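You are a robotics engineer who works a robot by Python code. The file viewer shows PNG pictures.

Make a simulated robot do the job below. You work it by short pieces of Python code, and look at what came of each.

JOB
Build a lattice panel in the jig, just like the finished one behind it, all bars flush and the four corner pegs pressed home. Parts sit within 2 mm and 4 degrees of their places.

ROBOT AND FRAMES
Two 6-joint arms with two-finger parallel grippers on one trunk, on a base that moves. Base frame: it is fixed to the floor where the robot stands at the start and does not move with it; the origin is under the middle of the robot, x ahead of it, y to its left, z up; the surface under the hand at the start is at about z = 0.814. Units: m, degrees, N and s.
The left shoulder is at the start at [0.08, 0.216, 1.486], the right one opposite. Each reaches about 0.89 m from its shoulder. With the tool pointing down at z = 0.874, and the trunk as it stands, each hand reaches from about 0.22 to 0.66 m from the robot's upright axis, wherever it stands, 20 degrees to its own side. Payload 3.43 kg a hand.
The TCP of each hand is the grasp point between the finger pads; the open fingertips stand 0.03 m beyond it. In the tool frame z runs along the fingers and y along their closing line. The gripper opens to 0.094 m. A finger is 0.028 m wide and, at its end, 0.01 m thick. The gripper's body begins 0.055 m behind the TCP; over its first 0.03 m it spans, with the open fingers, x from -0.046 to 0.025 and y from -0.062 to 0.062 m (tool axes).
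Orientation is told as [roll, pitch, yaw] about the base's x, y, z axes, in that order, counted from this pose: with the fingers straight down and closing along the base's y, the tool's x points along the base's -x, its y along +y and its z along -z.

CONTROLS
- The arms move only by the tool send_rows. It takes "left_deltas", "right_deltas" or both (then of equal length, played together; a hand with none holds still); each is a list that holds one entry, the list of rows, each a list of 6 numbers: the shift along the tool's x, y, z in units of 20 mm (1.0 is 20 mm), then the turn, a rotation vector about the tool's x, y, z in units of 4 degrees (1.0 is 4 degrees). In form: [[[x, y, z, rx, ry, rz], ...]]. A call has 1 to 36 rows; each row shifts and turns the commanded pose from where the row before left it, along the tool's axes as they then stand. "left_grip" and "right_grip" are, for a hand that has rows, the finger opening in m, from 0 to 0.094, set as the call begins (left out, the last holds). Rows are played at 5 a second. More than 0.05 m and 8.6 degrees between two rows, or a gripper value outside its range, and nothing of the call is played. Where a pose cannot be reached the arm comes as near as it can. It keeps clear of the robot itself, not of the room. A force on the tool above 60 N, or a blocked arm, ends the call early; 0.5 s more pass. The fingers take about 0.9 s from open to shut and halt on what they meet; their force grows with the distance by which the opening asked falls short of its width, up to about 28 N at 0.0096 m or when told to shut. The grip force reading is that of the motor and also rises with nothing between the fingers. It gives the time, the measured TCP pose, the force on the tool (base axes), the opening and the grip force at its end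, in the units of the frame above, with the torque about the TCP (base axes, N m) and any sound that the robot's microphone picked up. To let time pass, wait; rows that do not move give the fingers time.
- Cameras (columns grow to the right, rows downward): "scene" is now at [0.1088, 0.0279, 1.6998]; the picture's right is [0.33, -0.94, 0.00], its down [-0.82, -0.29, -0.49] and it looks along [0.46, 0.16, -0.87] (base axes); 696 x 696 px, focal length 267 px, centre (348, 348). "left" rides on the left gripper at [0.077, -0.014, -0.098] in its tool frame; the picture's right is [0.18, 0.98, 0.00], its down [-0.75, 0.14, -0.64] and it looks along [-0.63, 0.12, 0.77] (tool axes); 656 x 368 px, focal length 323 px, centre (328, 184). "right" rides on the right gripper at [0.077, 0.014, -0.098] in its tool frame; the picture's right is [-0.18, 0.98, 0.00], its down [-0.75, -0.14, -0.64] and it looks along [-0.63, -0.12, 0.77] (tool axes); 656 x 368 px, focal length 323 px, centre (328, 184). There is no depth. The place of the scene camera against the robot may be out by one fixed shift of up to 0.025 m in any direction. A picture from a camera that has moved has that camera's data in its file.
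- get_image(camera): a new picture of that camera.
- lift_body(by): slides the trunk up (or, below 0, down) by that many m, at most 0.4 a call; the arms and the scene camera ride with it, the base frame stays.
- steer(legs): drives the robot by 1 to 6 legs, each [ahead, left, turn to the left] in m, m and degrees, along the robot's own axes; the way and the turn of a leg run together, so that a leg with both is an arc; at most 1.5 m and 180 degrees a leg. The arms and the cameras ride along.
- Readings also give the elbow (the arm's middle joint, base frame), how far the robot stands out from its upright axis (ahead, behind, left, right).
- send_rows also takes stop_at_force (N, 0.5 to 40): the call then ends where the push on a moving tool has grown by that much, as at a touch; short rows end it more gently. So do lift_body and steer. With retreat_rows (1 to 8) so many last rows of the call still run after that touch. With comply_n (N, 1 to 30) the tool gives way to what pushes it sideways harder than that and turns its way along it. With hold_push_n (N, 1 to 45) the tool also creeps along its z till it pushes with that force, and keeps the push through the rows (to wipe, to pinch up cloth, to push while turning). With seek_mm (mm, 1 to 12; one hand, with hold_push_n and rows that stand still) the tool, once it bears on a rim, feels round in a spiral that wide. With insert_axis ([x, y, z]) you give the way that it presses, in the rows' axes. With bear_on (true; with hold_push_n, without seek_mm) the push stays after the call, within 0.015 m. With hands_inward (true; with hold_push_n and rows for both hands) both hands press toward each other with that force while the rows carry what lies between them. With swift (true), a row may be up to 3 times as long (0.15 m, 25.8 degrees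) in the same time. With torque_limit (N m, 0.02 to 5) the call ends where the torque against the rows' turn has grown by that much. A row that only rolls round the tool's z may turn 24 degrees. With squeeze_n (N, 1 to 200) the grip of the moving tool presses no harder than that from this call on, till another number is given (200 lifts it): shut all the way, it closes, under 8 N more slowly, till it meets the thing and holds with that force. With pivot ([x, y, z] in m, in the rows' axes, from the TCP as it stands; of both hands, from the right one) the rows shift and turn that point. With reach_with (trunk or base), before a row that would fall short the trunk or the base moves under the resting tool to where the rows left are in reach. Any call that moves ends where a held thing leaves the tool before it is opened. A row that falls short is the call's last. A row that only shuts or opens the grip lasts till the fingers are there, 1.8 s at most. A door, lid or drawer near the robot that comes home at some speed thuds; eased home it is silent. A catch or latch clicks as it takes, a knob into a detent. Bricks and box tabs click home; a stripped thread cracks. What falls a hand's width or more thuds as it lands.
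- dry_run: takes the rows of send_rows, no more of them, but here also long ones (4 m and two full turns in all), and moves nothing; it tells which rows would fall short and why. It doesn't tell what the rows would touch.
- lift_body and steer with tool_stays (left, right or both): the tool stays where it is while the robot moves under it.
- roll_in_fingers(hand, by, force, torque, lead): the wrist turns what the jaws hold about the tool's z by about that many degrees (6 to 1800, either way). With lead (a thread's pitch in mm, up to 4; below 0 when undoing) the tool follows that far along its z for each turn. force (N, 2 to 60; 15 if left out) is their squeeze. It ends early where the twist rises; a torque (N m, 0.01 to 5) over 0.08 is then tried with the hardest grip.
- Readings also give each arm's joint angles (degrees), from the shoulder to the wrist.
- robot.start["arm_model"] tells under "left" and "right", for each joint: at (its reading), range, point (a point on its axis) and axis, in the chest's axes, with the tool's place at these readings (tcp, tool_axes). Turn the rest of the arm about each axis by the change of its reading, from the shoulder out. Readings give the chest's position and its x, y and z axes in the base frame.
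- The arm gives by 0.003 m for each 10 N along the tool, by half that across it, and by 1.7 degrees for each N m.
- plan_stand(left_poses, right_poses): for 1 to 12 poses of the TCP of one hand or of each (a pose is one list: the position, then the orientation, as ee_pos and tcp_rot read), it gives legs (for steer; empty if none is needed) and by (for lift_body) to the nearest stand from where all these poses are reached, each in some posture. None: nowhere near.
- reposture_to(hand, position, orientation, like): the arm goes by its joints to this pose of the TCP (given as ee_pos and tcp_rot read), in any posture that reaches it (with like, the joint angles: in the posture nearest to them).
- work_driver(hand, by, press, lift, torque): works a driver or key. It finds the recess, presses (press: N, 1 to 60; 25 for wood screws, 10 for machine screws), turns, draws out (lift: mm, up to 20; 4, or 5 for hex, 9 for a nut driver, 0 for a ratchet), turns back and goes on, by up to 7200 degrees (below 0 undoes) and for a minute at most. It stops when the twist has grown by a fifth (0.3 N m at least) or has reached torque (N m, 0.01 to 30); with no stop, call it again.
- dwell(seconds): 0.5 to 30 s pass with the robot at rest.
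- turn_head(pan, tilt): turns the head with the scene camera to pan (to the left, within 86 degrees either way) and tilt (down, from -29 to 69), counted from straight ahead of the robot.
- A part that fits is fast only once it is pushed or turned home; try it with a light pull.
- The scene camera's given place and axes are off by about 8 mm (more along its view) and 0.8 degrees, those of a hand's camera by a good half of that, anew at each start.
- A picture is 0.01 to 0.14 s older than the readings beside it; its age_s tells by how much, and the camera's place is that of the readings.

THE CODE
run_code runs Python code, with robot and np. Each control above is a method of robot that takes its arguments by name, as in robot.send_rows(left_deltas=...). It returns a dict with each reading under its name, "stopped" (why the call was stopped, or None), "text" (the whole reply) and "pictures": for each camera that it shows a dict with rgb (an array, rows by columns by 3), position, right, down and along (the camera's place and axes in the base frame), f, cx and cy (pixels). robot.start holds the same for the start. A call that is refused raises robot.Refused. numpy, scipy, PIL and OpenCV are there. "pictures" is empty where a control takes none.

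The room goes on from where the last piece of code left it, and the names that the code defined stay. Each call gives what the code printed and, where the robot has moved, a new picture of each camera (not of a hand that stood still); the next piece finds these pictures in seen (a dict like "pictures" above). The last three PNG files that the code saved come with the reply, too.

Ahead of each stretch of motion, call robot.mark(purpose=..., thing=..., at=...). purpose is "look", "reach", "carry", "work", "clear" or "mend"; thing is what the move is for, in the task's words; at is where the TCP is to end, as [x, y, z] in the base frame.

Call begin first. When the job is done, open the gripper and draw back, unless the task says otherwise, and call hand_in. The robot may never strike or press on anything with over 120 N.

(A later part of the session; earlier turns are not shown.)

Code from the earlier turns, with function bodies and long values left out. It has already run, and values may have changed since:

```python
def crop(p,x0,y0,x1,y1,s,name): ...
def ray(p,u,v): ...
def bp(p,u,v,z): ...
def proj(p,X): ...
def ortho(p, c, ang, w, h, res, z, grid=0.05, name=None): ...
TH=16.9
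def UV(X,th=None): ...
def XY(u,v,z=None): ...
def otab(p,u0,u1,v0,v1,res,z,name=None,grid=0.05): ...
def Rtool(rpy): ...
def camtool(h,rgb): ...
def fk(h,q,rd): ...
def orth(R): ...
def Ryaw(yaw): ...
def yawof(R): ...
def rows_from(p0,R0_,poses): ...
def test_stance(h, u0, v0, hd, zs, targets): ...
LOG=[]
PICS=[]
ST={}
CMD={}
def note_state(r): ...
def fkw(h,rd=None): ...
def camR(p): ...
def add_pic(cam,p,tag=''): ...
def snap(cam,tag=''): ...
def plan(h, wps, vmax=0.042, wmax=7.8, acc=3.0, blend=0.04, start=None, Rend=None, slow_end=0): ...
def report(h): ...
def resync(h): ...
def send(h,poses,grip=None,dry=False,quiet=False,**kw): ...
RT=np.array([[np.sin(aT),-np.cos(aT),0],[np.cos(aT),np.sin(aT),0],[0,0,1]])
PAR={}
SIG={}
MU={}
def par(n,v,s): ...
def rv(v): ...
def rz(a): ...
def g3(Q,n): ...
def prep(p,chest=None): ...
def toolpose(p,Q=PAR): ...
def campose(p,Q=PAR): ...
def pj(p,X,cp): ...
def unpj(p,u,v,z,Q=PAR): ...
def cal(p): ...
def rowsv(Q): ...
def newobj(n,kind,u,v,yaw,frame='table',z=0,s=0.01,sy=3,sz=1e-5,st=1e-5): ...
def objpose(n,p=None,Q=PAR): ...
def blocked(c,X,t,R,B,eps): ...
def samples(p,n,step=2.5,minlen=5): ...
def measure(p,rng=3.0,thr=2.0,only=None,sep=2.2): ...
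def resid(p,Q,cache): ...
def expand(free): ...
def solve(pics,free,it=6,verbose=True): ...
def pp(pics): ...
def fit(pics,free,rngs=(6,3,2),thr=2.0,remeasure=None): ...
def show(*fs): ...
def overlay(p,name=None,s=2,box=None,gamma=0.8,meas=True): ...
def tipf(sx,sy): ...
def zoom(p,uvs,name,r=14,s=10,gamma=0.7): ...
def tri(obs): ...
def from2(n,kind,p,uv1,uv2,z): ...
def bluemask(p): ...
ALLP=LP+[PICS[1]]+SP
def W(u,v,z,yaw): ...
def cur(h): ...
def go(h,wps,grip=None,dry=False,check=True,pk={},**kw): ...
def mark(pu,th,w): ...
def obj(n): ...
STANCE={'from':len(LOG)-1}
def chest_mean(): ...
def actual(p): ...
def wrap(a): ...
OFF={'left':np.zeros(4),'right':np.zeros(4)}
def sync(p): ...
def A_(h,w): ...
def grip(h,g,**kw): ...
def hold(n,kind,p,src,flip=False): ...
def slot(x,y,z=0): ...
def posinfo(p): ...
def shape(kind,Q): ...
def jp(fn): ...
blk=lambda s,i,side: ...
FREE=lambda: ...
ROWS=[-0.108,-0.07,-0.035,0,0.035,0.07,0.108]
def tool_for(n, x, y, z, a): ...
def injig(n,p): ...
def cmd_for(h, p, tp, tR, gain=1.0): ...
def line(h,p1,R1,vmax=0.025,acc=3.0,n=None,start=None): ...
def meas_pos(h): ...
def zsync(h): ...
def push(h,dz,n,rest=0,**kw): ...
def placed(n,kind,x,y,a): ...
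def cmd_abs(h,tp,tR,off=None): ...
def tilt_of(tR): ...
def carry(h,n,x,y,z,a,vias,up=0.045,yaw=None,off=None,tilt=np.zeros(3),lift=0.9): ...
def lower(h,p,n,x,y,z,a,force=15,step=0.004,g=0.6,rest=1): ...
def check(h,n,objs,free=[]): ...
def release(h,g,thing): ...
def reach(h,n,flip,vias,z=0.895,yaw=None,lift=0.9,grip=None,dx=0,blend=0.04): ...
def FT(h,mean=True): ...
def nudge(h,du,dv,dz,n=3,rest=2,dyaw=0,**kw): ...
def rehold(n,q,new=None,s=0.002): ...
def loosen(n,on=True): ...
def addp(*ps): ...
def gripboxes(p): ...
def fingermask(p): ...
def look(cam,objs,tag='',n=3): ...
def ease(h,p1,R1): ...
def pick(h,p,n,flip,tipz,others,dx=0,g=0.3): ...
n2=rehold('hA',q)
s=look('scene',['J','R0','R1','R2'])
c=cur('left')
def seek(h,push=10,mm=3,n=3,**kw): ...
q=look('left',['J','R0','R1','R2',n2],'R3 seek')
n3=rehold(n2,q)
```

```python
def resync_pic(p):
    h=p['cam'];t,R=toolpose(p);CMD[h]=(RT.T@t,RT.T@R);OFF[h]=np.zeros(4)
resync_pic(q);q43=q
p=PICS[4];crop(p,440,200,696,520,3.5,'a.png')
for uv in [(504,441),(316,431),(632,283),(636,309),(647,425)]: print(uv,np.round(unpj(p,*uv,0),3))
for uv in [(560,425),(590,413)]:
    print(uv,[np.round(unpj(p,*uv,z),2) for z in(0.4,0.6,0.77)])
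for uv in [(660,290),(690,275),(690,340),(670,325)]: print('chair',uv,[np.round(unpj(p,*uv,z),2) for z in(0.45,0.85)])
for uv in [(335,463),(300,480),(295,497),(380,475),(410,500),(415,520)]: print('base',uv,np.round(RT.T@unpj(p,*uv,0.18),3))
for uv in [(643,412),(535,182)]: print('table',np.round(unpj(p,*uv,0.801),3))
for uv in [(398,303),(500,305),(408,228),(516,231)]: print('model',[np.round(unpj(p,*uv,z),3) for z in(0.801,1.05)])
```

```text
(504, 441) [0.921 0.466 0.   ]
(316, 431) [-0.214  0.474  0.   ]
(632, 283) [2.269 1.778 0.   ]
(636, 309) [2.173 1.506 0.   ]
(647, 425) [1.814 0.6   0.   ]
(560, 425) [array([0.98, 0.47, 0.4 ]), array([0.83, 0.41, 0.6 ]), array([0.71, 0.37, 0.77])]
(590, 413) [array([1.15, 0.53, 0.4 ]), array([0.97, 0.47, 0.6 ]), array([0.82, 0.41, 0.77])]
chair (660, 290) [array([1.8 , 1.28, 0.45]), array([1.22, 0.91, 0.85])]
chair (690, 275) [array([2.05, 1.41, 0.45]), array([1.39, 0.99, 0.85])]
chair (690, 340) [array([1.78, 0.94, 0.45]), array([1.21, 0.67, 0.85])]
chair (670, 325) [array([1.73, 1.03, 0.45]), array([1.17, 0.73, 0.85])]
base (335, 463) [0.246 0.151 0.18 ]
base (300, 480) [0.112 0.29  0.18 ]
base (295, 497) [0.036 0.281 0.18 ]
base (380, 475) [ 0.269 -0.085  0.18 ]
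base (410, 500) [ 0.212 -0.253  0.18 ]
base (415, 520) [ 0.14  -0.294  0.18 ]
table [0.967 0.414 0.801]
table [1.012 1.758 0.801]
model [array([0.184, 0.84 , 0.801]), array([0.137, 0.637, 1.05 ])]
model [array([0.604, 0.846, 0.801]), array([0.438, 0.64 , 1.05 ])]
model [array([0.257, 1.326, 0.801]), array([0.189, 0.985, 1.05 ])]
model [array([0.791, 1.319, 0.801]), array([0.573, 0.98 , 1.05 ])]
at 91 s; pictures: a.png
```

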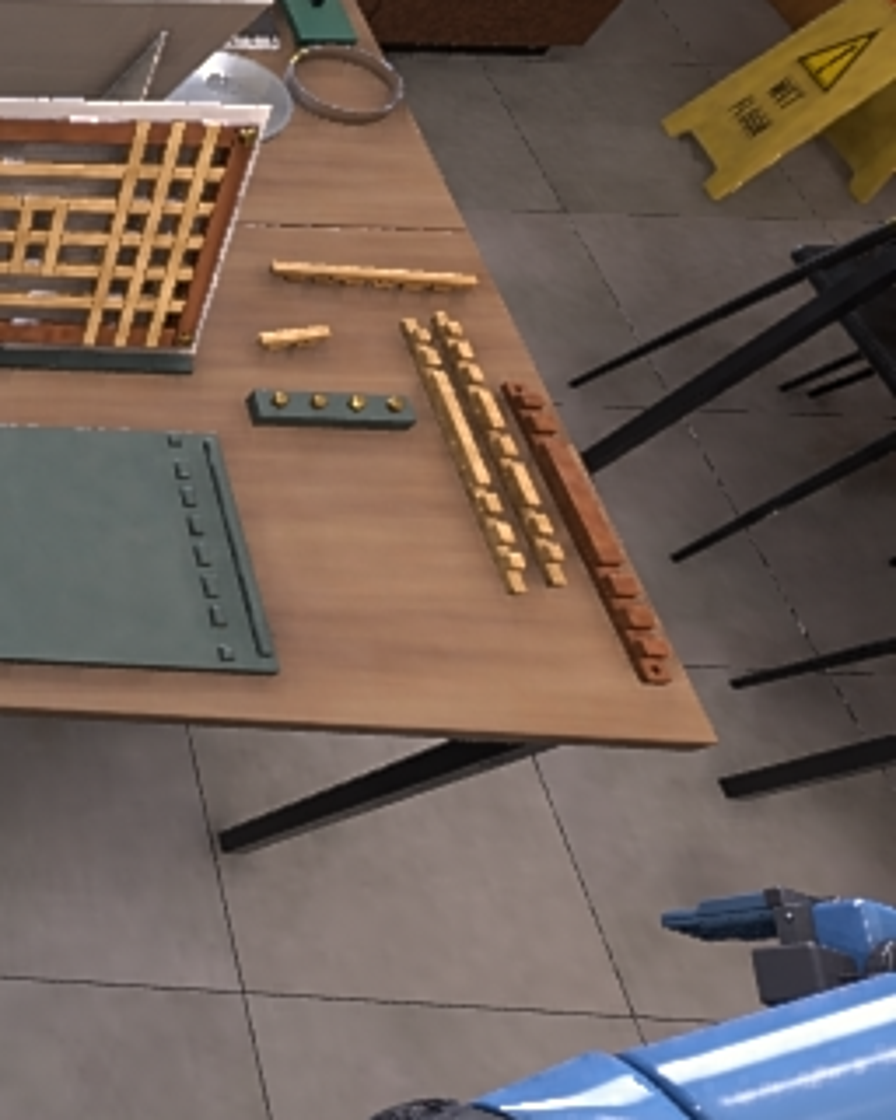

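```python
release('left',0.026,'long bar with middle notches')
loosen('R3',False);newobj('R3','mid',0,0.0005,0,frame='J',s=0.0006,sy=0.15)
def robot_pose():
    c=chest_mean();c=np.array(ST['chest position']) if c is None else c
    ax=ST['chest axes'][0];return c,np.degrees(np.arctan2(ax[1],ax[0]))
def to_now(st,w):
    # pose (u,v,z,yaw) as seen from stance st=(u0,v0,hd) -> the same robot-relative pose at the present stance
    c,hb=robot_pose();cu=UV(c);a=np.radians((hb-TH)-st[2]);d=np.array([w[0]-st[0],w[1]-st[1]])
    return (*(cu+rz(a)[:2,:2]@d),w[2],w[3]+np.degrees(a))
SF=(0.48,0.31,15)
t,a=obj('X1');w=to_now(SF,(t[0],t[1],0.90,a+90));print(w)
c=cur('left');mark('reach','cross bar',w)
go('left',[(c[0],c[1],0.90,c[3]),w],pk=dict(blend=0.04))
def test(h,st,ws):
    for w in ws:
        x=to_now(st,w);c=cur(h);p0,R_=CMD[h];ch,hb=robot_pose();sh=ch+rz(np.radians(hb))@[0.08,0.216 if h=='left' else -0.216,0]
        p1,y1=W(*x);y0=yawof(R_);d0=p0-sh;d1=p1-sh;a0=np.arctan2(d0[1],d0[0]);a1=np.arctan2(d1[1],d1[0]);r0=np.hypot(*d0[:2]);r1=np.hypot(*d1[:2])
        y1=np.degrees(a1)+wrap(y1-np.degrees(a1));y0=np.degrees(a0)+wrap(y0-np.degrees(a0))
        ps=[(np.array([sh[0]+(r0+(r1-r0)*s)*np.cos(a0+(a1-a0)*s),sh[1]+(r0+(r1-r0)*s)*np.sin(a0+(a1-a0)*s),p0[2]+(p1[2]-p0[2])*s]),Ryaw(y0+(y1-y0)*s)) for s in np.linspace(0,1,31)[1:]]
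        r=robot.dry_run(**{h+'_deltas':[rows_from(p0,R_,ps)]})
        print(h,np.round(w,3),'r=%.3f az=%.0f rel=%.0f'%(r1,np.degrees(a1)-hb,y1-np.degrees(a1)),r['text'][:170].replace('\n',' '))
test('right',SF,[(0.89,0.753,0.835,0),(0.94,0.65,0.835,0),(0.94,0.65,0.9,180),(0.378,0.64,0.845,90),(0.378,0.713,0.845,90),(0.378,0.64,0.9,90),(0.823,0.989,0.845,-93),(0.70,0.885,0.845,-80),(0.442,0.605,0.86,0),(0.442,0.605,0.905,0),(0.378,0.605,0.86,0)])
test('left',SF,[(0.209,0.605,0.86,0),(0.209,0.605,0.905,0),(0.477,0.605,0.86,0),(0.547,0.605,0.86,0),(-0.067,0.748,0.845,95)])
```

```text
(np.float64(-0.1988635214376725), np.float64(0.7011468367288827), 0.9, np.float64(57.705857012479726))
left t=97.5 cmd uvz [-0.1989  0.7011  0.9   ] yaw 57.71 | ee-cmd [ 0.3 -1.1  1. ] fk-cmd [-0.5 -0.9  0.2] rot [ 0.15 -0.04  0.12] F [0.9, -0.5, 0.6] T [0.0, -0.01, 0.04] w 0.0266 0.0 q [34.8, 15.2, 0.0, 92.2, -0.1, -107.3, 39.5] chest [0.1707, -0.0798, 1.3853] stop: None
right [0.89  0.753 0.835 0.   ] r=0.381 az=-51 rel=36 every row is in reach
right [0.94  0.65  0.835 0.   ] r=0.342 az=-68 rel=53 every row is in reach
right [  0.94   0.65   0.9  180.  ] r=0.342 az=-68 rel=-127 every row is in reach
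right [ 0.378  0.64   0.845 90.   ] r=0.350 az=41 rel=34 every row is in reach
right [ 0.378  0.713  0.845 90.   ] r=0.396 az=32 rel=43 every row is in reach
right [ 0.378  0.64   0.9   90.   ] r=0.350 az=41 rel=34 every row is in reach
right [  0.823   0.989   0.845 -93.   ] r=0.567 az=-31 rel=-77 every row is in reach
right [  0.7     0.885   0.845 -80.   ] r=0.443 az=-19 rel=-76 every row is in reach
right [0.442 0.605 0.86  0.   ] r=0.278 az=39 rel=-54 every row is in reach
right [0.442 0.605 0.905 0.   ] r=0.278 az=39 rel=-54 every row is in reach
right [0.378 0.605 0.86  0.   ] r=0.332 az=46 rel=-61 every row is in reach
left [0.209 0.605 0.86  0.   ] r=0.277 az=-6 rel=-9 every row is in reach
left [0.209 0.605 0.905 0.   ] r=0.277 az=-6 rel=-9 every row is in reach
left [0.477 0.605 0.86  0.   ] r=0.355 az=-55 rel=40 every row is in reach
left [0.547 0.605 0.86  0.   ] r=0.403 az=-62 rel=47 left hand would fall short: row 29, 30 (row 29: the arm would meet the robot's body; short by 0.016 m and 2.0 degrees; no clear posture reaches the last pose from here; i
left [-6.70e-02  7.48e-01  8.45e-01  9.50e+01] r=0.524 az=22 rel=58 every row is in reach
at 97 s; pictures: scene, left
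```

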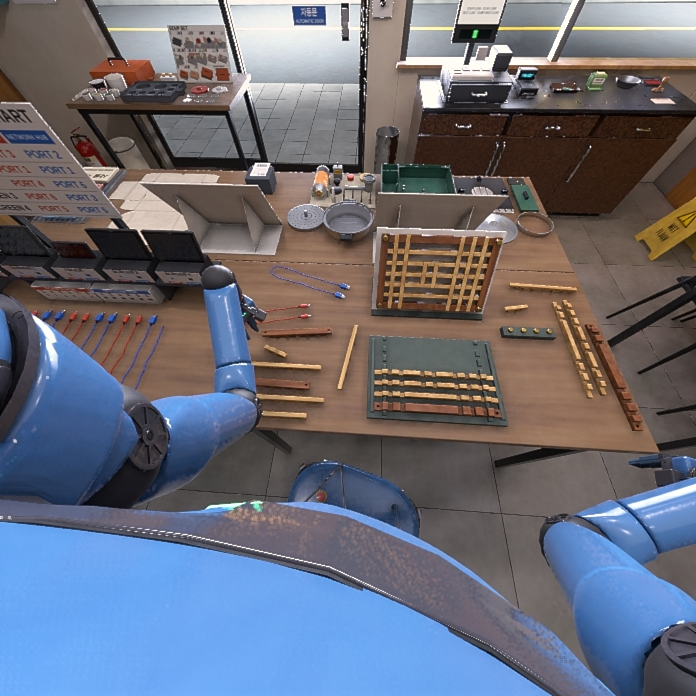

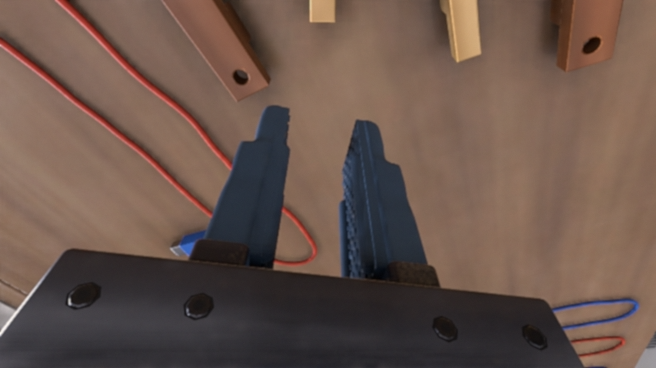

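```python
p=look('left',['K1','S1','X1','K2'],'left ready');fit([p],pp([p])+['K2.'],rngs=(4,2));show(*pp([p]),'K2.');addp(p)
def drive(st):
    c,hb=robot_pose();d=rz(np.radians(-hb))[:2,:2]@(XY(st[0],st[1])-c[:2]);th=np.radians(st[2]+TH-hb)
    k=1 if abs(th)<1e-3 else (th/2)/np.sin(th/2);l=k*rz(-th/2)[:2,:2]@d;print('leg',l,np.degrees(th))
    r=robot.steer(legs=[[float(l[0]),float(l[1]),float(np.degrees(th))]]);note_state(r);STANCE['from']=len(LOG)-1
    print(r['stopped'],'chest uv',UV(np.array(ST['chest position'])),ST['chest position'][2],'hd',np.degrees(np.arctan2(ST['chest axes'][0][1],ST['chest axes'][0][0]))-TH,ST['chest axes'][2])
    for h in('left','right'): resync(h);OFF[h]=np.zeros(4);report(h)
mark('reach','long bars right of the jig',(0.957,0.81,0.92))
drive(SF)
pr=look('right',['Dl','E','D2','X5','S2'],'F');pL=look('left',['X1','K2','S1','K1','X3','X4'],'F');ps=look('scene',['J','R0','R1','R2','R3','Dl','E','D2','X5','S2','X2'],'F')
overlay(pr,'a.png');overlay(pL,'b.png')
```

```text
fit n=247 med|r|=0.35 [(44, 0.35)]
p44.tx=-0.14(0.08) p44.rx=0.02(0.03) p44.ty=-0.34(0.06) p44.ry=-0.00(0.03) p44.tz=0.31(0.12) p44.rz=0.02(0.03)
K2.x=-118.39(0.16) K2.y=558.69(0.58) K2.a=-1.25(0.32)
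leg [ 0.17731762 -0.35600272] 31.510394704353285
stopped in leg 1: the robot was blocked (the scanner: something stands in the base's way); the commanded pose is now the measured one chest uv [0.46357206 0.30083037] 1.3861 hd 14.501045389409512 [0.0002, 0.0001, 1.0]
left t=104.5 cmd uvz [-0.1031  0.6139  0.9004] yaw 88.74 | ee-cmd [-0.4 -0.  -0.6] fk-cmd [0.4 0.  0.6] rot [0. 0. 0.] F [-0.2, 0.0, -0.1] T [0.01, 0.01, 0.02] w 0.0266 0.0 q [34.8, 15.2, 0.0, 92.2, -0.1, -107.2, 39.4] chest [0.4226, -0.3561, 1.3861] stop: stopped in leg 1: the robot was blocked (the scanner: something stands in the base's way); the commanded pose is now the measured one
right t=104.5 cmd uvz [0.9433 0.7967 0.9193] yaw 104.73 | ee-cmd [-0.4  0.2 -0.4] fk-cmd [ 0.4 -0.2  0.4] rot [0. 0. 0.] F [0.6, 0.0, 0.3] T [0.01, 0.0, 0.04] w 0.0939 0.1 q [53.1, 19.3, 0.0, 89.7, 0.1, -109.0, -143.3] chest [0.4226, -0.3561, 1.3861] stop: stopped in leg 1: the robot was blocked (the scanner: something stands in the base's way); the commanded pose is now the measured one
at 104 s; pictures: scene, right, left, a.png, b.png
```

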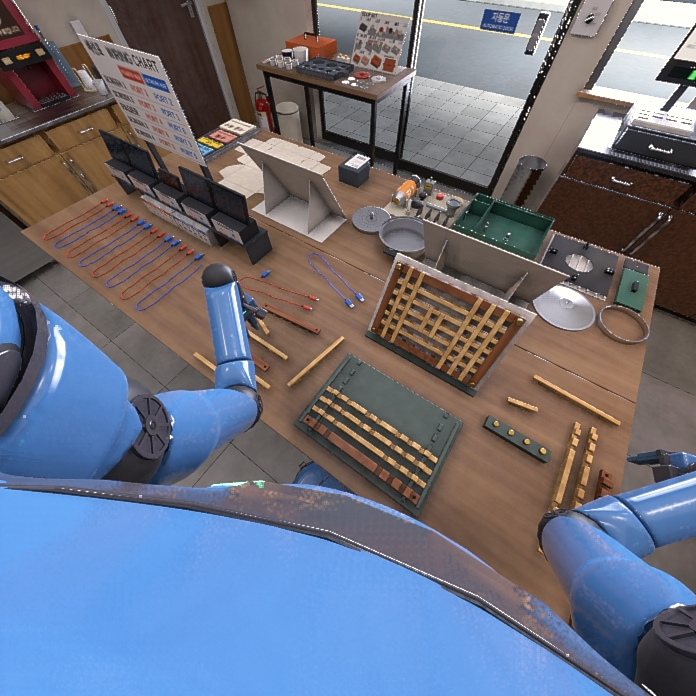

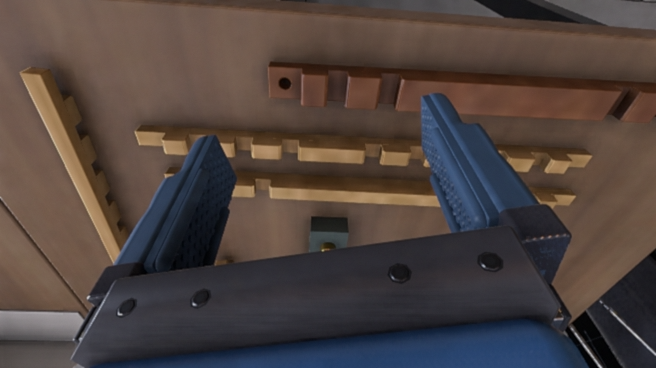

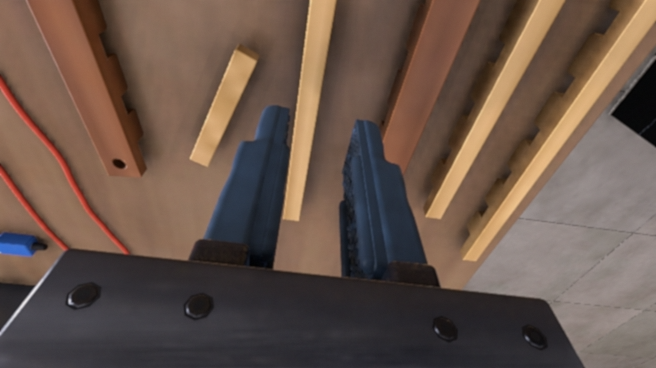

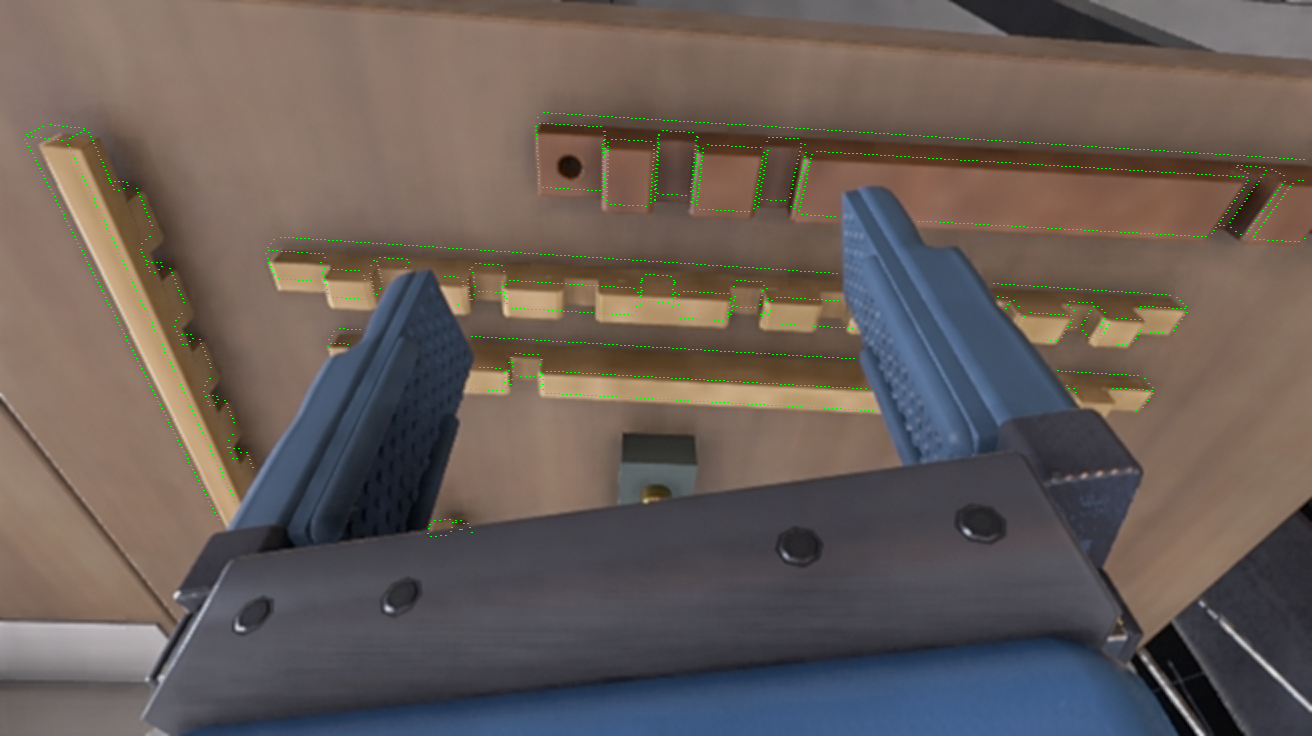

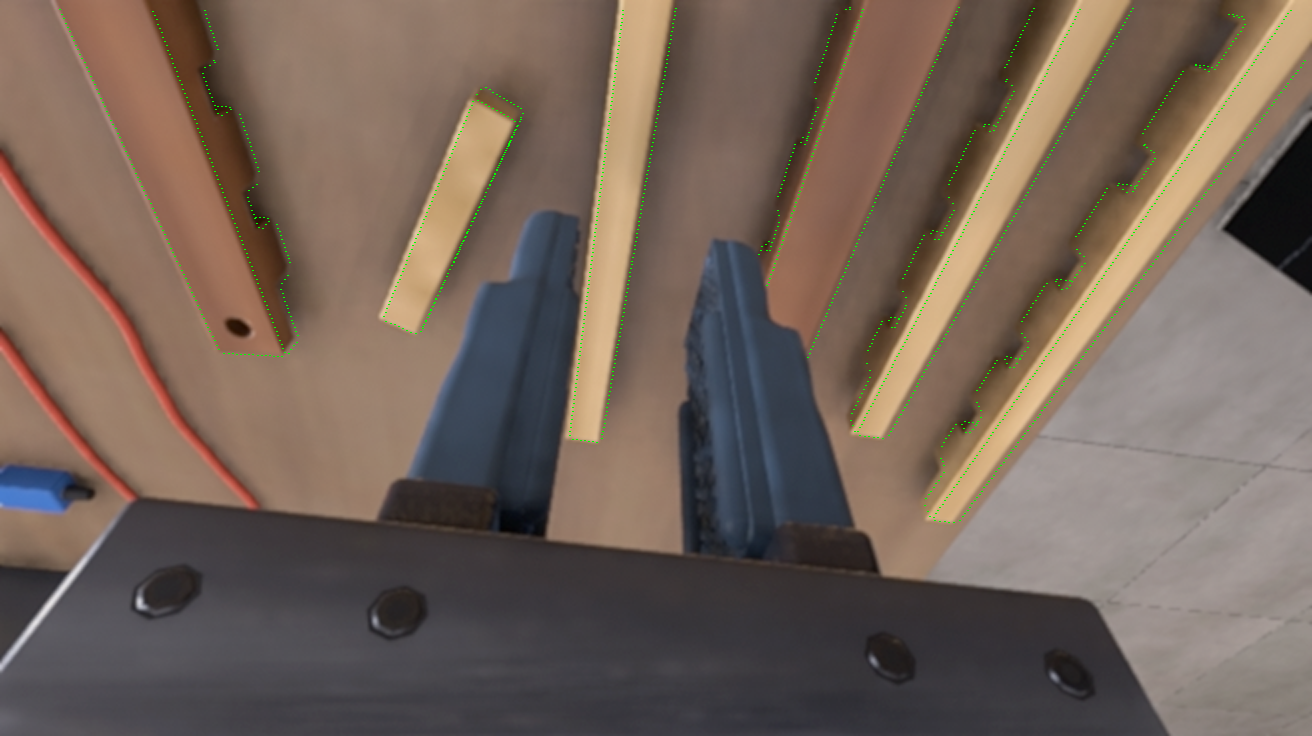

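```python
PAR['E.a']+=np.pi;MU['E.a']=PAR['E.a']
for n in('Dl','E','D2'): PAR[n+'.x']-=0.003
PAR['X5.y']-=0.003;PAR['X5.x']-=0.003
fit([pr],['Dl.','E.','D2.','X5.'],rngs=(5,3,2))
fit([pL],pp([pL])+['X3.','X4.','K2.'],rngs=(5,3,2))
ps['mask'][470:,:]|=False
fit([ps],pp([ps]),rngs=(3,2))
addp(pr,pL,ps)
fit(ALLP,FREE(),rngs=(2,),remeasure=[pr,pL,ps,PICS[1]])
show('left.','right.','scene.','zt','J.',*[n+'.' for n in('Dl','E','D2','X5','S2','X1','X2','X3','X4','K1','K2','S1')],*pp([pr,pL,ps]))
overlay(pr,'a.png');overlay(ps,'b.png',s=4,box=(280,240,640,530),meas=False)
```

```text
fit n=1546 med|r|=0.19 [(45, 0.18)]
fit n=1400 med|r|=0.21 [(46, 0.21)]
fit n=728 med|r|=0.29 [(47, 0.29)]
fit n=20313 med|r|=0.21 [(29, 0.18), (30, 0.16), (20, 0.25), (35, 0.18), (36, 0.23), (37, 0.28), (38, 0.33), (39, 0.2), (44, 0.39), (45, 0.17), (46, 0.19), (47, 0.28)]
left.tx=0.03(0.12) left.rx=-0.06(0.02) left.ty=4.41(0.08) left.ry=-0.13(0.02) left.tz=5.05(0.23) left.rz=0.18(0.02)
right.tx=5.08(0.27) right.rx=0.00(0.05) right.ty=3.78(0.20) right.ry=0.26(0.04) right.tz=-5.40(0.38) right.rz=1.04(0.03)
scene.tx=12.88(0.91) scene.rx=0.34(0.06) scene.ty=6.73(0.97) scene.ry=-0.72(0.04) scene.tz=-14.79(0.91) scene.rz=0.27(0.02)
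zt=800.96(0.25)
J.x=377.66(0.15) J.y=605.13(0.16) J.z=0.85(0.14) J.a=-0.62(0.03)
Dl.x=844.77(0.36) Dl.y=741.77(0.40) Dl.a=-91.27(0.06)
E.x=886.46(0.37) E.y=753.13(0.36) E.a=89.31(0.05)
D2.x=937.50(0.38) D2.y=651.08(0.36) D2.a=-90.05(0.05)
X5.x=820.89(0.41) X5.y=986.15(0.38) X5.a=-3.82(0.08)
S2.x=699.49(0.67) S2.y=884.52(0.40) S2.a=10.60(0.51)
X1.x=-90.97(0.16) X1.y=618.69(0.13) X1.a=-0.85(0.05)
X2.x=112.37(0.15) X2.y=665.24(0.15) X2.a=79.89(0.04)
X3.x=-71.01(0.23) X3.y=511.62(0.16) X3.a=-0.56(0.07)
X4.x=-116.65(0.21) X4.y=462.01(0.18) X4.a=0.08(0.06)
K1.x=-66.63(0.14) K1.y=746.88(0.13) K1.a=5.04(0.03)
K2.x=-118.61(0.20) K2.y=558.07(0.14) K2.a=-1.67(0.06)
S1.x=-127.22(0.15) S1.y=669.74(0.13) S1.a=-22.47(0.08)
p45.tx=0.52(0.38) p45.rx=-0.00(0.03) p45.ty=-0.26(0.36) p45.ry=-0.00(0.03) p45.tz=0.12(0.30) p45.rz=0.01(0.03)
p46.tx=0.28(0.21) p46.rx=0.01(0.03) p46.ty=-1.05(0.16) p46.ry=-0.01(0.03) p46.tz=0.69(0.15) p46.rz=0.03(0.03)
p47.tx=-0.88(0.76) p47.rx=0.02(0.03) p47.ty=-0.42(0.74) p47.ry=0.01(0.03) p47.tz=1.13(0.74) p47.rz=0.03(0.02)
at 104 s; pictures: a.png, b.png
```

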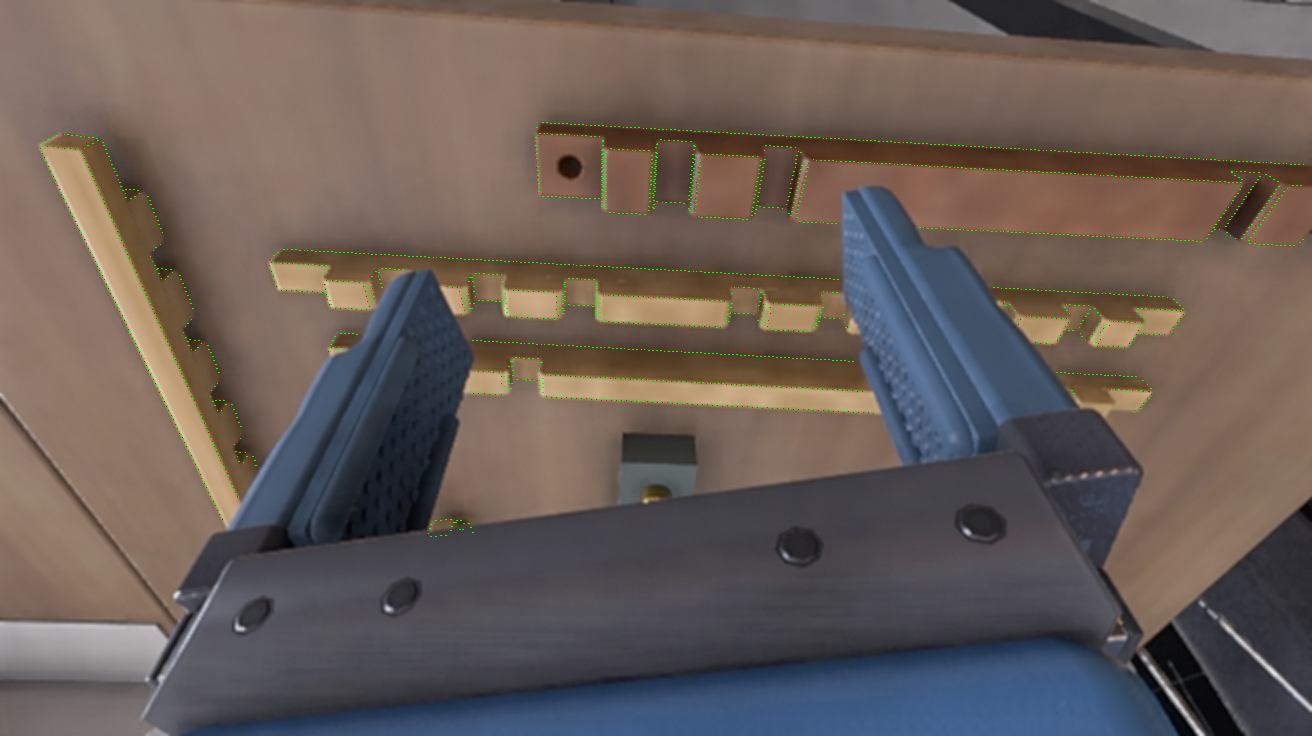

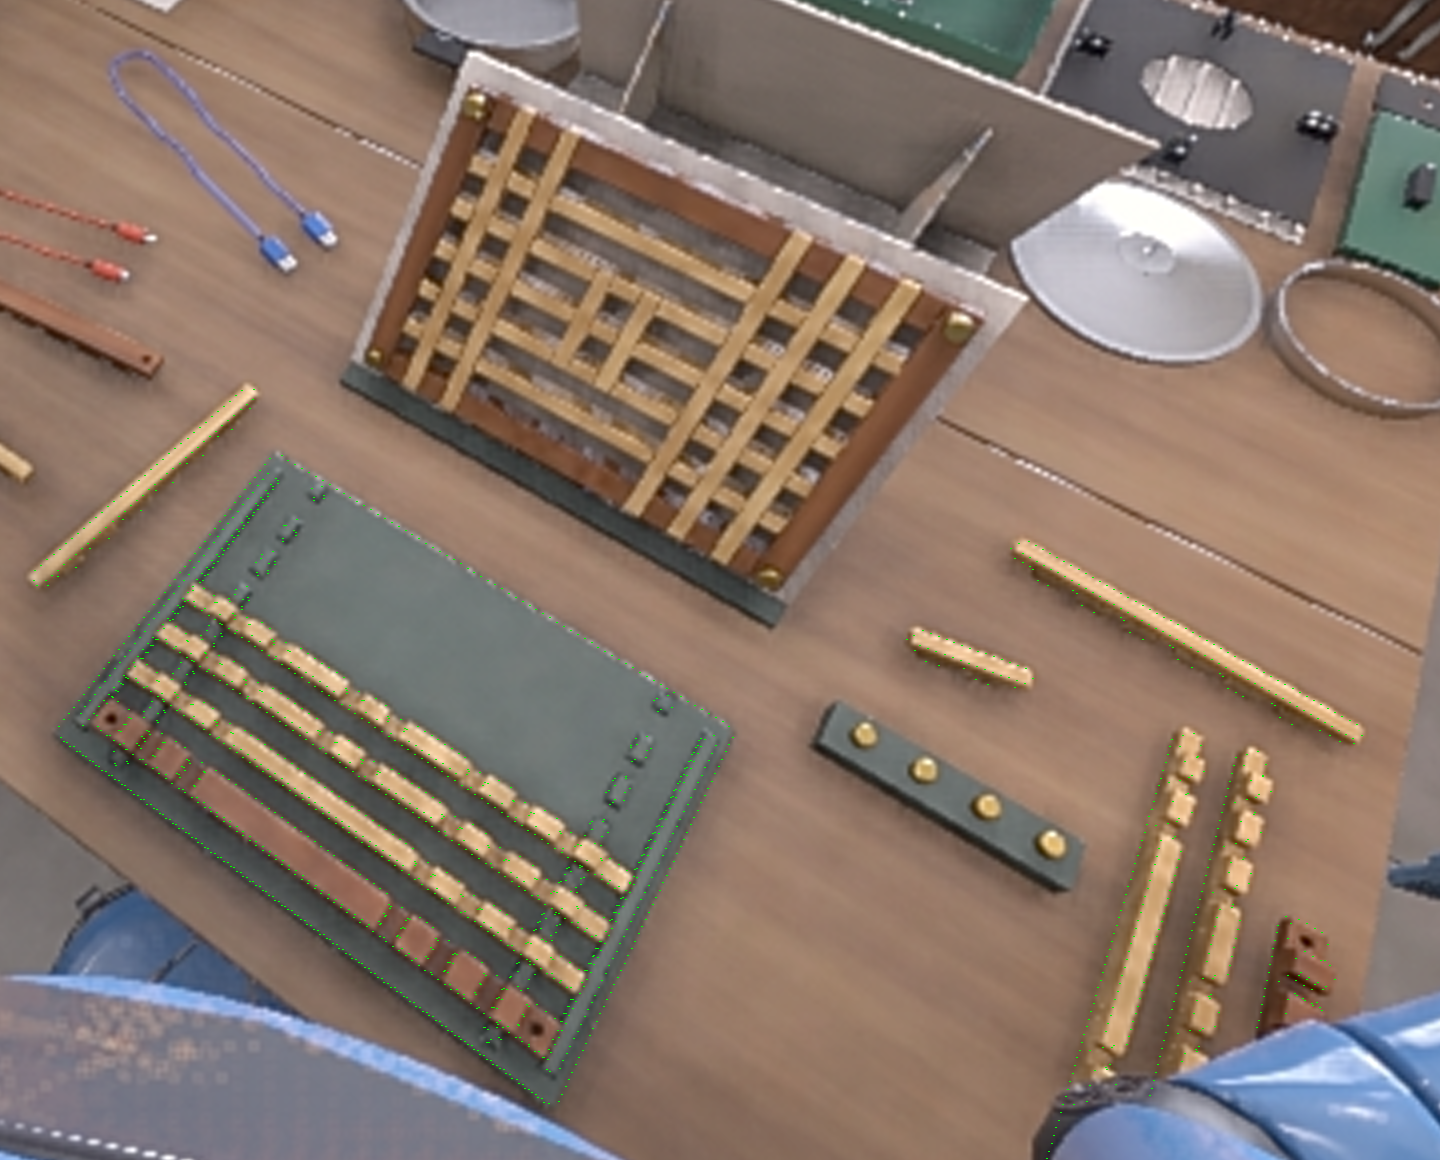

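```python
reach('right','E',False,[],yaw=0,lift=None,grip=0.026)
p=look('right',['E','Dl','D2','X5'],'above E');posinfo(p)
fit([p],pp([p]),rngs=(4,2));show(*pp([p]));addp(p)
overlay(p,'b.png')
assert max(abs(PAR['p%d.t%s'%(p['id'],a)]) for a in 'xyz')<0.002
q=pick('right',p,'E',False,0.005,['Dl','D2','X5']);addp(q)
assert 0.009<ST['right_gripper_width']<0.013
fit(ALLP,FREE(),rngs=(2,),remeasure=[p,q]);show('right.','hE.',*pp([p,q]))
overlay(q,'a.png')
```

```text
right t=108.1 cmd uvz [0.8865 0.7531 0.895 ] yaw -0.69 | ee-cmd [-0.6  0.  -1.2] fk-cmd [-0.4 -0.5 -0.3] rot [-0.12 -0.05 -0.25] F [0.4, -0.4, 0.1] T [-0.05, 0.02, 0.0] w 0.0259 0.0 q [50.6, 7.6, 0.0, 101.3, -0.1, -108.8, -35.2] chest [0.4225, -0.3561, 1.3861] stop: None
48 cam-cmd [-0.5  0.7 -0.8] ee-cmd [-0.6  0.  -1.2] fk-cmd [-0.4 -0.5 -0.3] rot [-0.16 -0.17 -0.25] 0.042
fit n=556 med|r|=0.25 [(48, 0.25)]
p48.tx=1.36(0.05) p48.rx=-0.01(0.03) p48.ty=-0.95(0.07) p48.ry=-0.01(0.03) p48.tz=0.50(0.11) p48.rz=-0.02(0.02)
right t=109.7 cmd uvz [0.8861 0.7536 0.836 ] yaw -0.61 | ee-cmd [-0.9  0.4 -0.4] fk-cmd [0.5 0.2 0.4] rot [-0.12 -0.06 -0.11] F [0.1, -1.0, 1.0] T [-0.03, 0.01, -0.01] w 0.0259 0.0 q [50.4, 6.6, 0.0, 92.0, -0.1, -98.5, -35.2] chest [0.4224, -0.356, 1.3861] stop: None
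right t=110.5 cmd uvz [0.8861 0.7536 0.836 ] yaw -0.61 | ee-cmd [-0.8  0.5 -0.9] fk-cmd [ 0.6  0.1 -0.2] rot [-0.12 -0.05 -0.21] F [-0.2, -1.1, 0.7] T [-0.01, 0.0, -0.01] w 0.0111 28.0 q [50.4, 6.6, 0.0, 91.9, -0.1, -98.4, -35.1] chest [0.4225, -0.3561, 1.3861] stop: None
49 cam-cmd [-0.9  0.8  0.8] ee-cmd [-0.8  0.5 -0.9] fk-cmd [ 0.6  0.1 -0.2] rot [-0.21 -0.14 -0.2 ] 0.033
held hE [-3.000e-02 -8.600e-01 -3.472e+01] 0.12 [ 0.24  0.08 -0.  ]
fit n=787 med|r|=0.28 [(49, 0.28)]
p49.tx=1.14(0.04) p49.rx=-0.00(0.03) p49.ty=-0.26(0.08) p49.ry=-0.00(0.03) p49.tz=-0.16(0.08) p49.rz=-0.00(0.03)
hE.x=0.36(0.14) hE.y=0.14(0.06) hE.z=-34.71(0.22) hE.a=0.23(0.07) hE.b=-0.17(0.17) hE.c=-0.06(0.09)
fit n=21657 med|r|=0.22 [(20, 0.25), (35, 0.19), (36, 0.23), (37, 0.3), (38, 0.32), (39, 0.2), (44, 0.37), (45, 0.16), (46, 0.19), (47, 0.27), (48, 0.23), (49, 0.25)]
right.tx=5.05(0.22) right.rx=0.03(0.04) right.ty=3.66(0.15) right.ry=0.25(0.03) right.tz=-5.45(0.28) right.rz=1.04(0.03)
hE.x=0.33(0.23) hE.y=0.02(0.12) hE.z=-34.65(0.29) hE.a=0.23(0.07) hE.b=-0.14(0.17) hE.c=-0.04(0.09)
p48.tx=0.66(0.26) p48.rx=-0.01(0.03) p48.ty=-0.64(0.27) p48.ry=-0.00(0.03) p48.tz=0.53(0.24) p48.rz=-0.01(0.02)
p49.tx=0.46(0.26) p49.rx=0.00(0.03) p49.ty=0.06(0.28) p49.ry=-0.00(0.03) p49.tz=-0.17(0.23) p49.rz=0.00(0.03)
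at 111 s; pictures: scene, right, b.png, a.png
```

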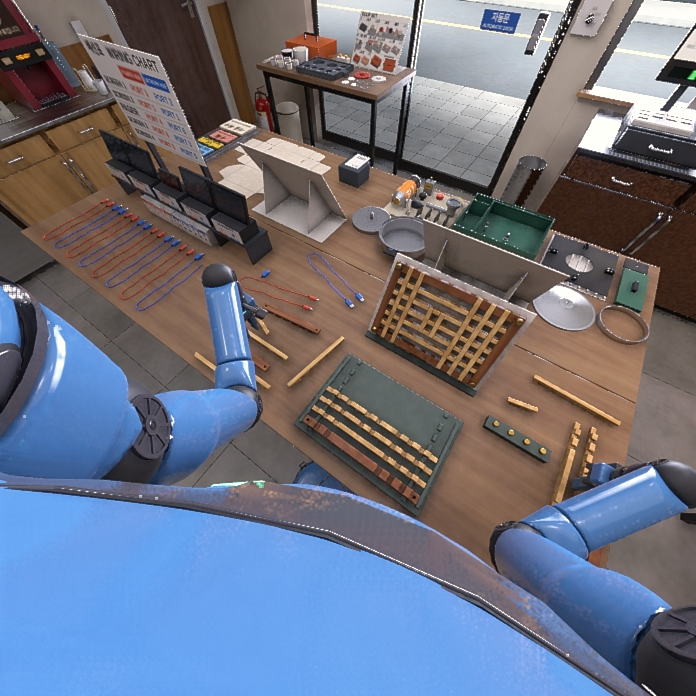

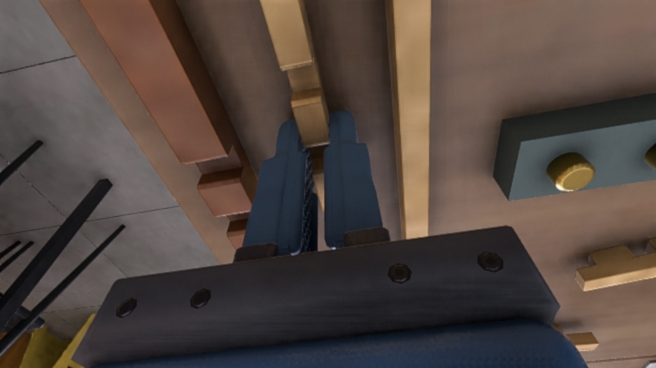

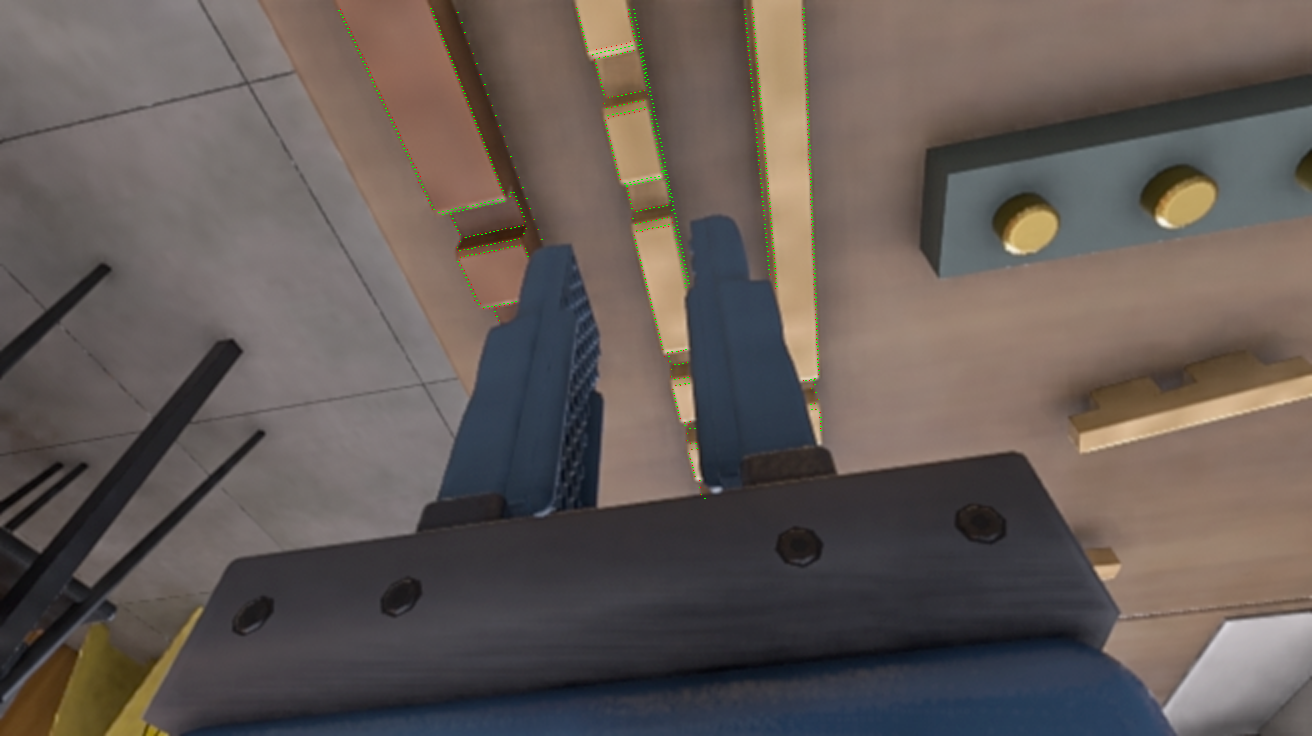

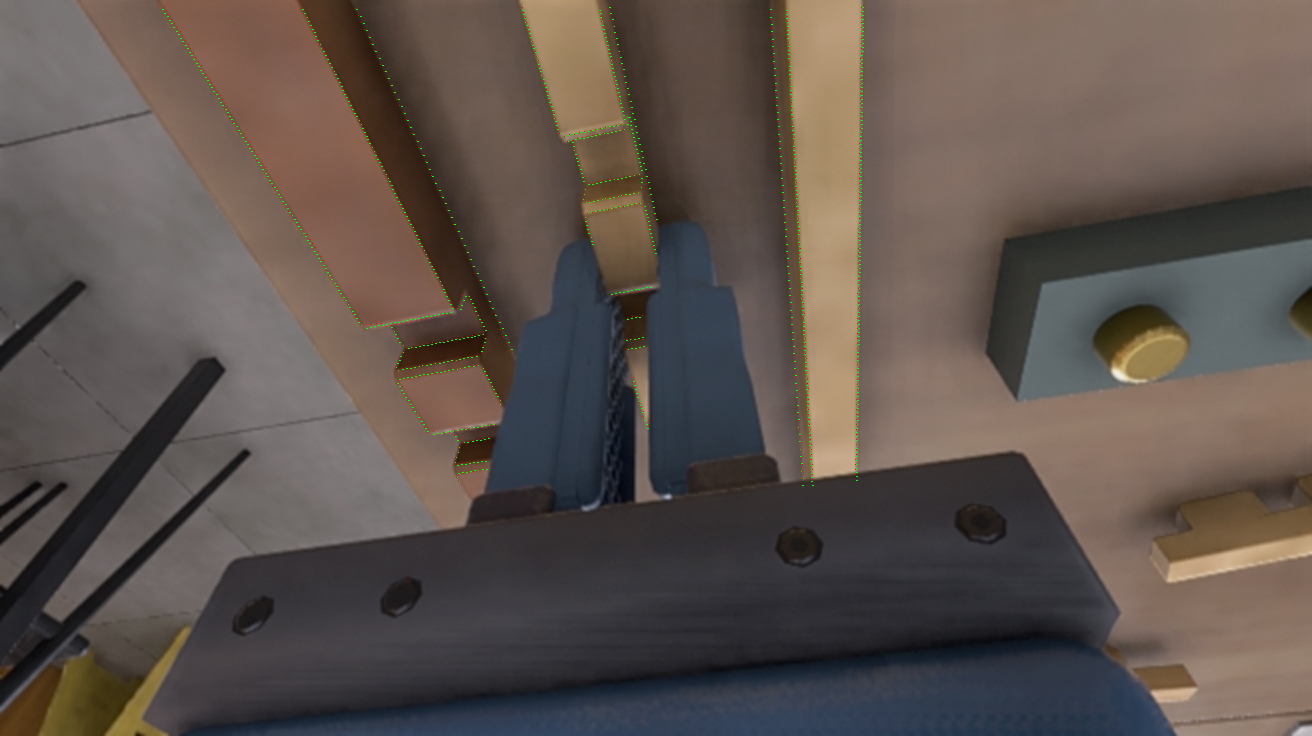

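```python
PAR['hE.a']=np.radians(0.12);PAR['hE.b']=np.radians(0.0)
carry('right','hE',0.0002,ROWS[4]+0.0002,0.013,0,[(0.66,0.71,0.905,-60)],yaw=-90,off=np.array([0,0,0,0]),up=0.04,lift=0.905)
pl=check('right','hE',['J','R0','R1','R2','R3'],['R3.']);addp(pl)
overlay(pl,'a.png')
```

```text
right t=114.9 cmd uvz [0.3778 0.6404 0.8615] yaw -90.74 | ee-cmd [-0.9  0.1 -1.4] fk-cmd [ 0.3  0.7 -0.2] rot [-0.   -0.    0.14] F [-1.5, -0.2, -0.5] T [0.0, 0.02, 0.01] w 0.0111 28.0 q [-38.3, -1.3, 0.0, 105.7, 0.0, -104.4, 143.4] chest [0.4226, -0.3562, 1.3861] stop: None
50 cam-cmd [-1.   0.  -0.3] ee-cmd [-0.9  0.1 -1.4] fk-cmd [ 0.3  0.7 -0.2] rot [-0.16 -0.02  0.01] 0.033
fit n=1361 med|r|=0.13 [(50, 0.13)]
p50.tx=0.56(0.05) p50.rx=-0.05(0.02) p50.ty=-0.50(0.05) p50.ry=-0.00(0.02) p50.tz=-0.97(0.06) p50.rz=0.03(0.02)
R3.x=-0.16(0.05) R3.y=0.81(0.05) R3.a=-0.01(0.06)
hE in jig: x,y,z mm [ 0.35 34.56 11.45] yaw 0.04 roll -0.11 pitch -0.16
at 115 s; pictures: scene, right, a.png
```

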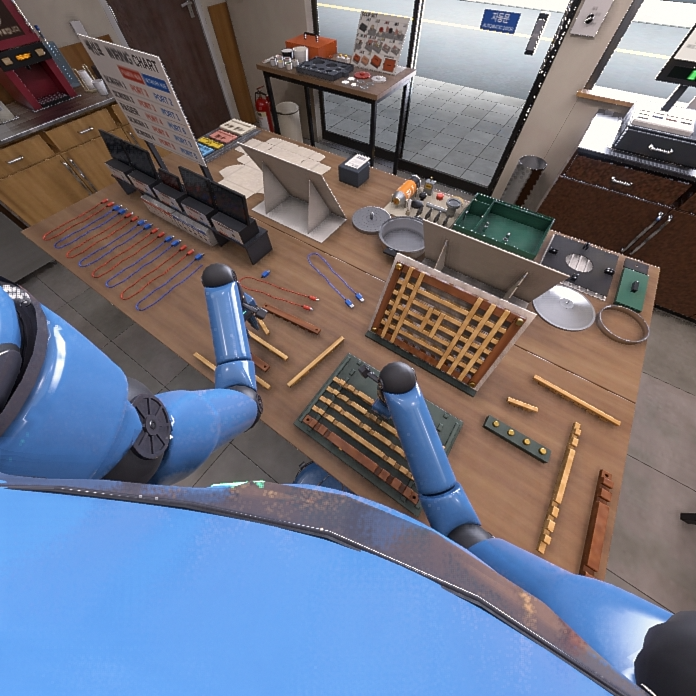

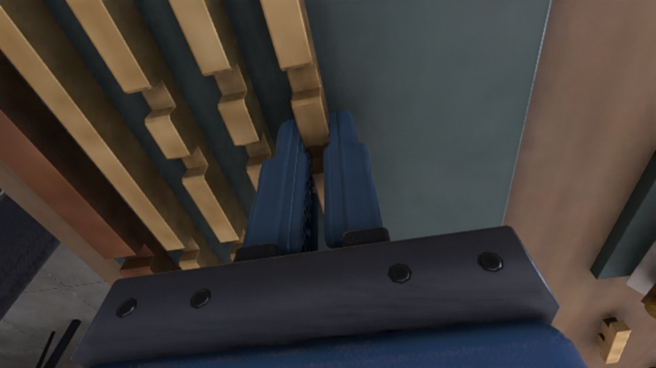

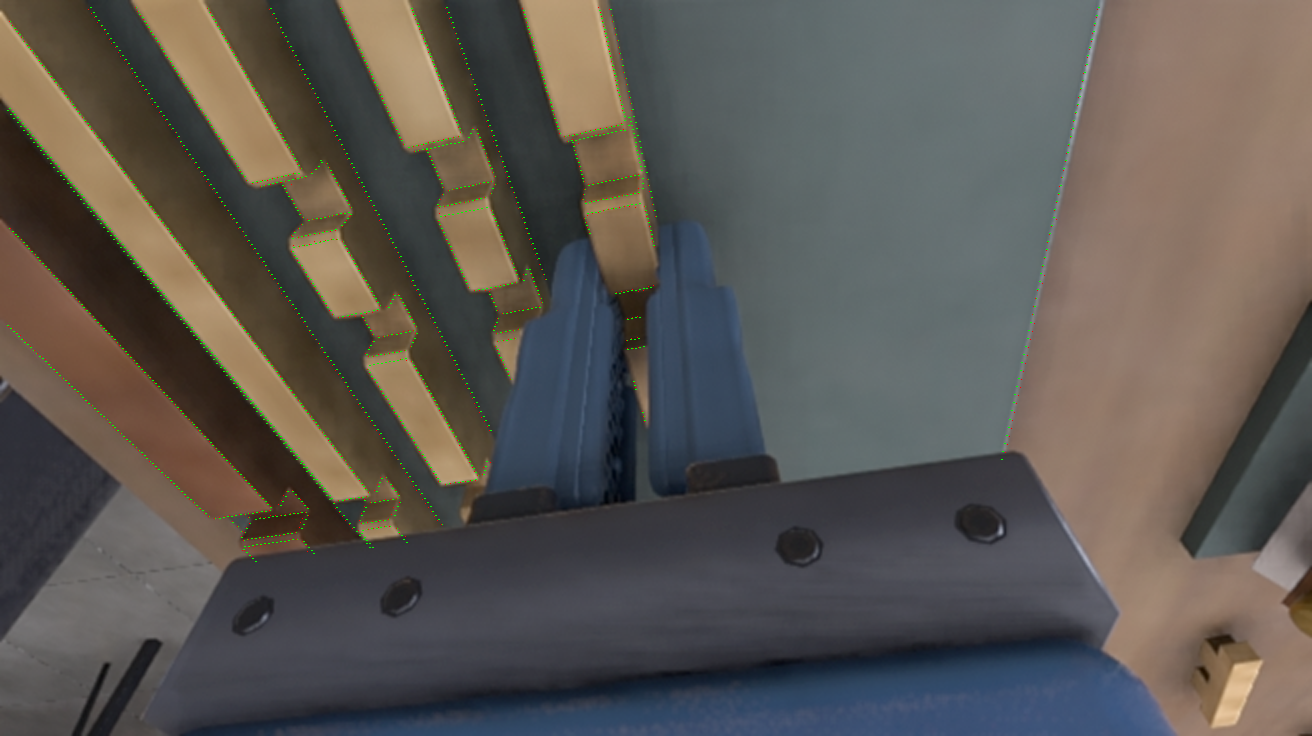

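```python
r=lower('right',pl,'hE',0.0002,ROWS[4]+0.0002,-0.001,0,g=1.0,force=12,step=0.003)
print(FT('right'))
q=check('right','hE',['J','R0','R1','R2','R3'])
```

```text
right t=116.2 cmd uvz [0.3778 0.641  0.849 ] yaw -90.78 | ee-cmd [ 0.1 -0.1  1.1] fk-cmd [ 0.6 -0.1  0.5] rot [-0.27  0.04  0.18] F [0.5, 0.2, 0.7] T [0.12, 0.06, 0.01] w 0.0111 27.8 q [-38.1, -1.5, 0.0, 103.8, 0.0, -102.4, 143.2] chest [0.4223, -0.3561, 1.3861] stop: None
(array([-0.04601162,  0.53654723,  0.7       ]), array([-0.02252455,  0.13225976,  0.01      ]))
51 cam-cmd [ 0.2 -0.   1.2] ee-cmd [ 0.1 -0.1  1.1] fk-cmd [ 0.6 -0.1  0.5] rot [-0.29  0.01  0.  ] 0.045
fit n=1403 med|r|=0.14 [(51, 0.14)]
p51.tx=-0.20(0.04) p51.rx=-0.03(0.02) p51.ty=-0.41(0.03) p51.ry=0.00(0.02) p51.tz=-1.04(0.05) p51.rz=0.04(0.02)
hE in jig: x,y,z mm [ 0.21 35.7   0.31] yaw 0.01 roll -0.10 pitch -0.11
at 116 s; pictures: scene, right
```

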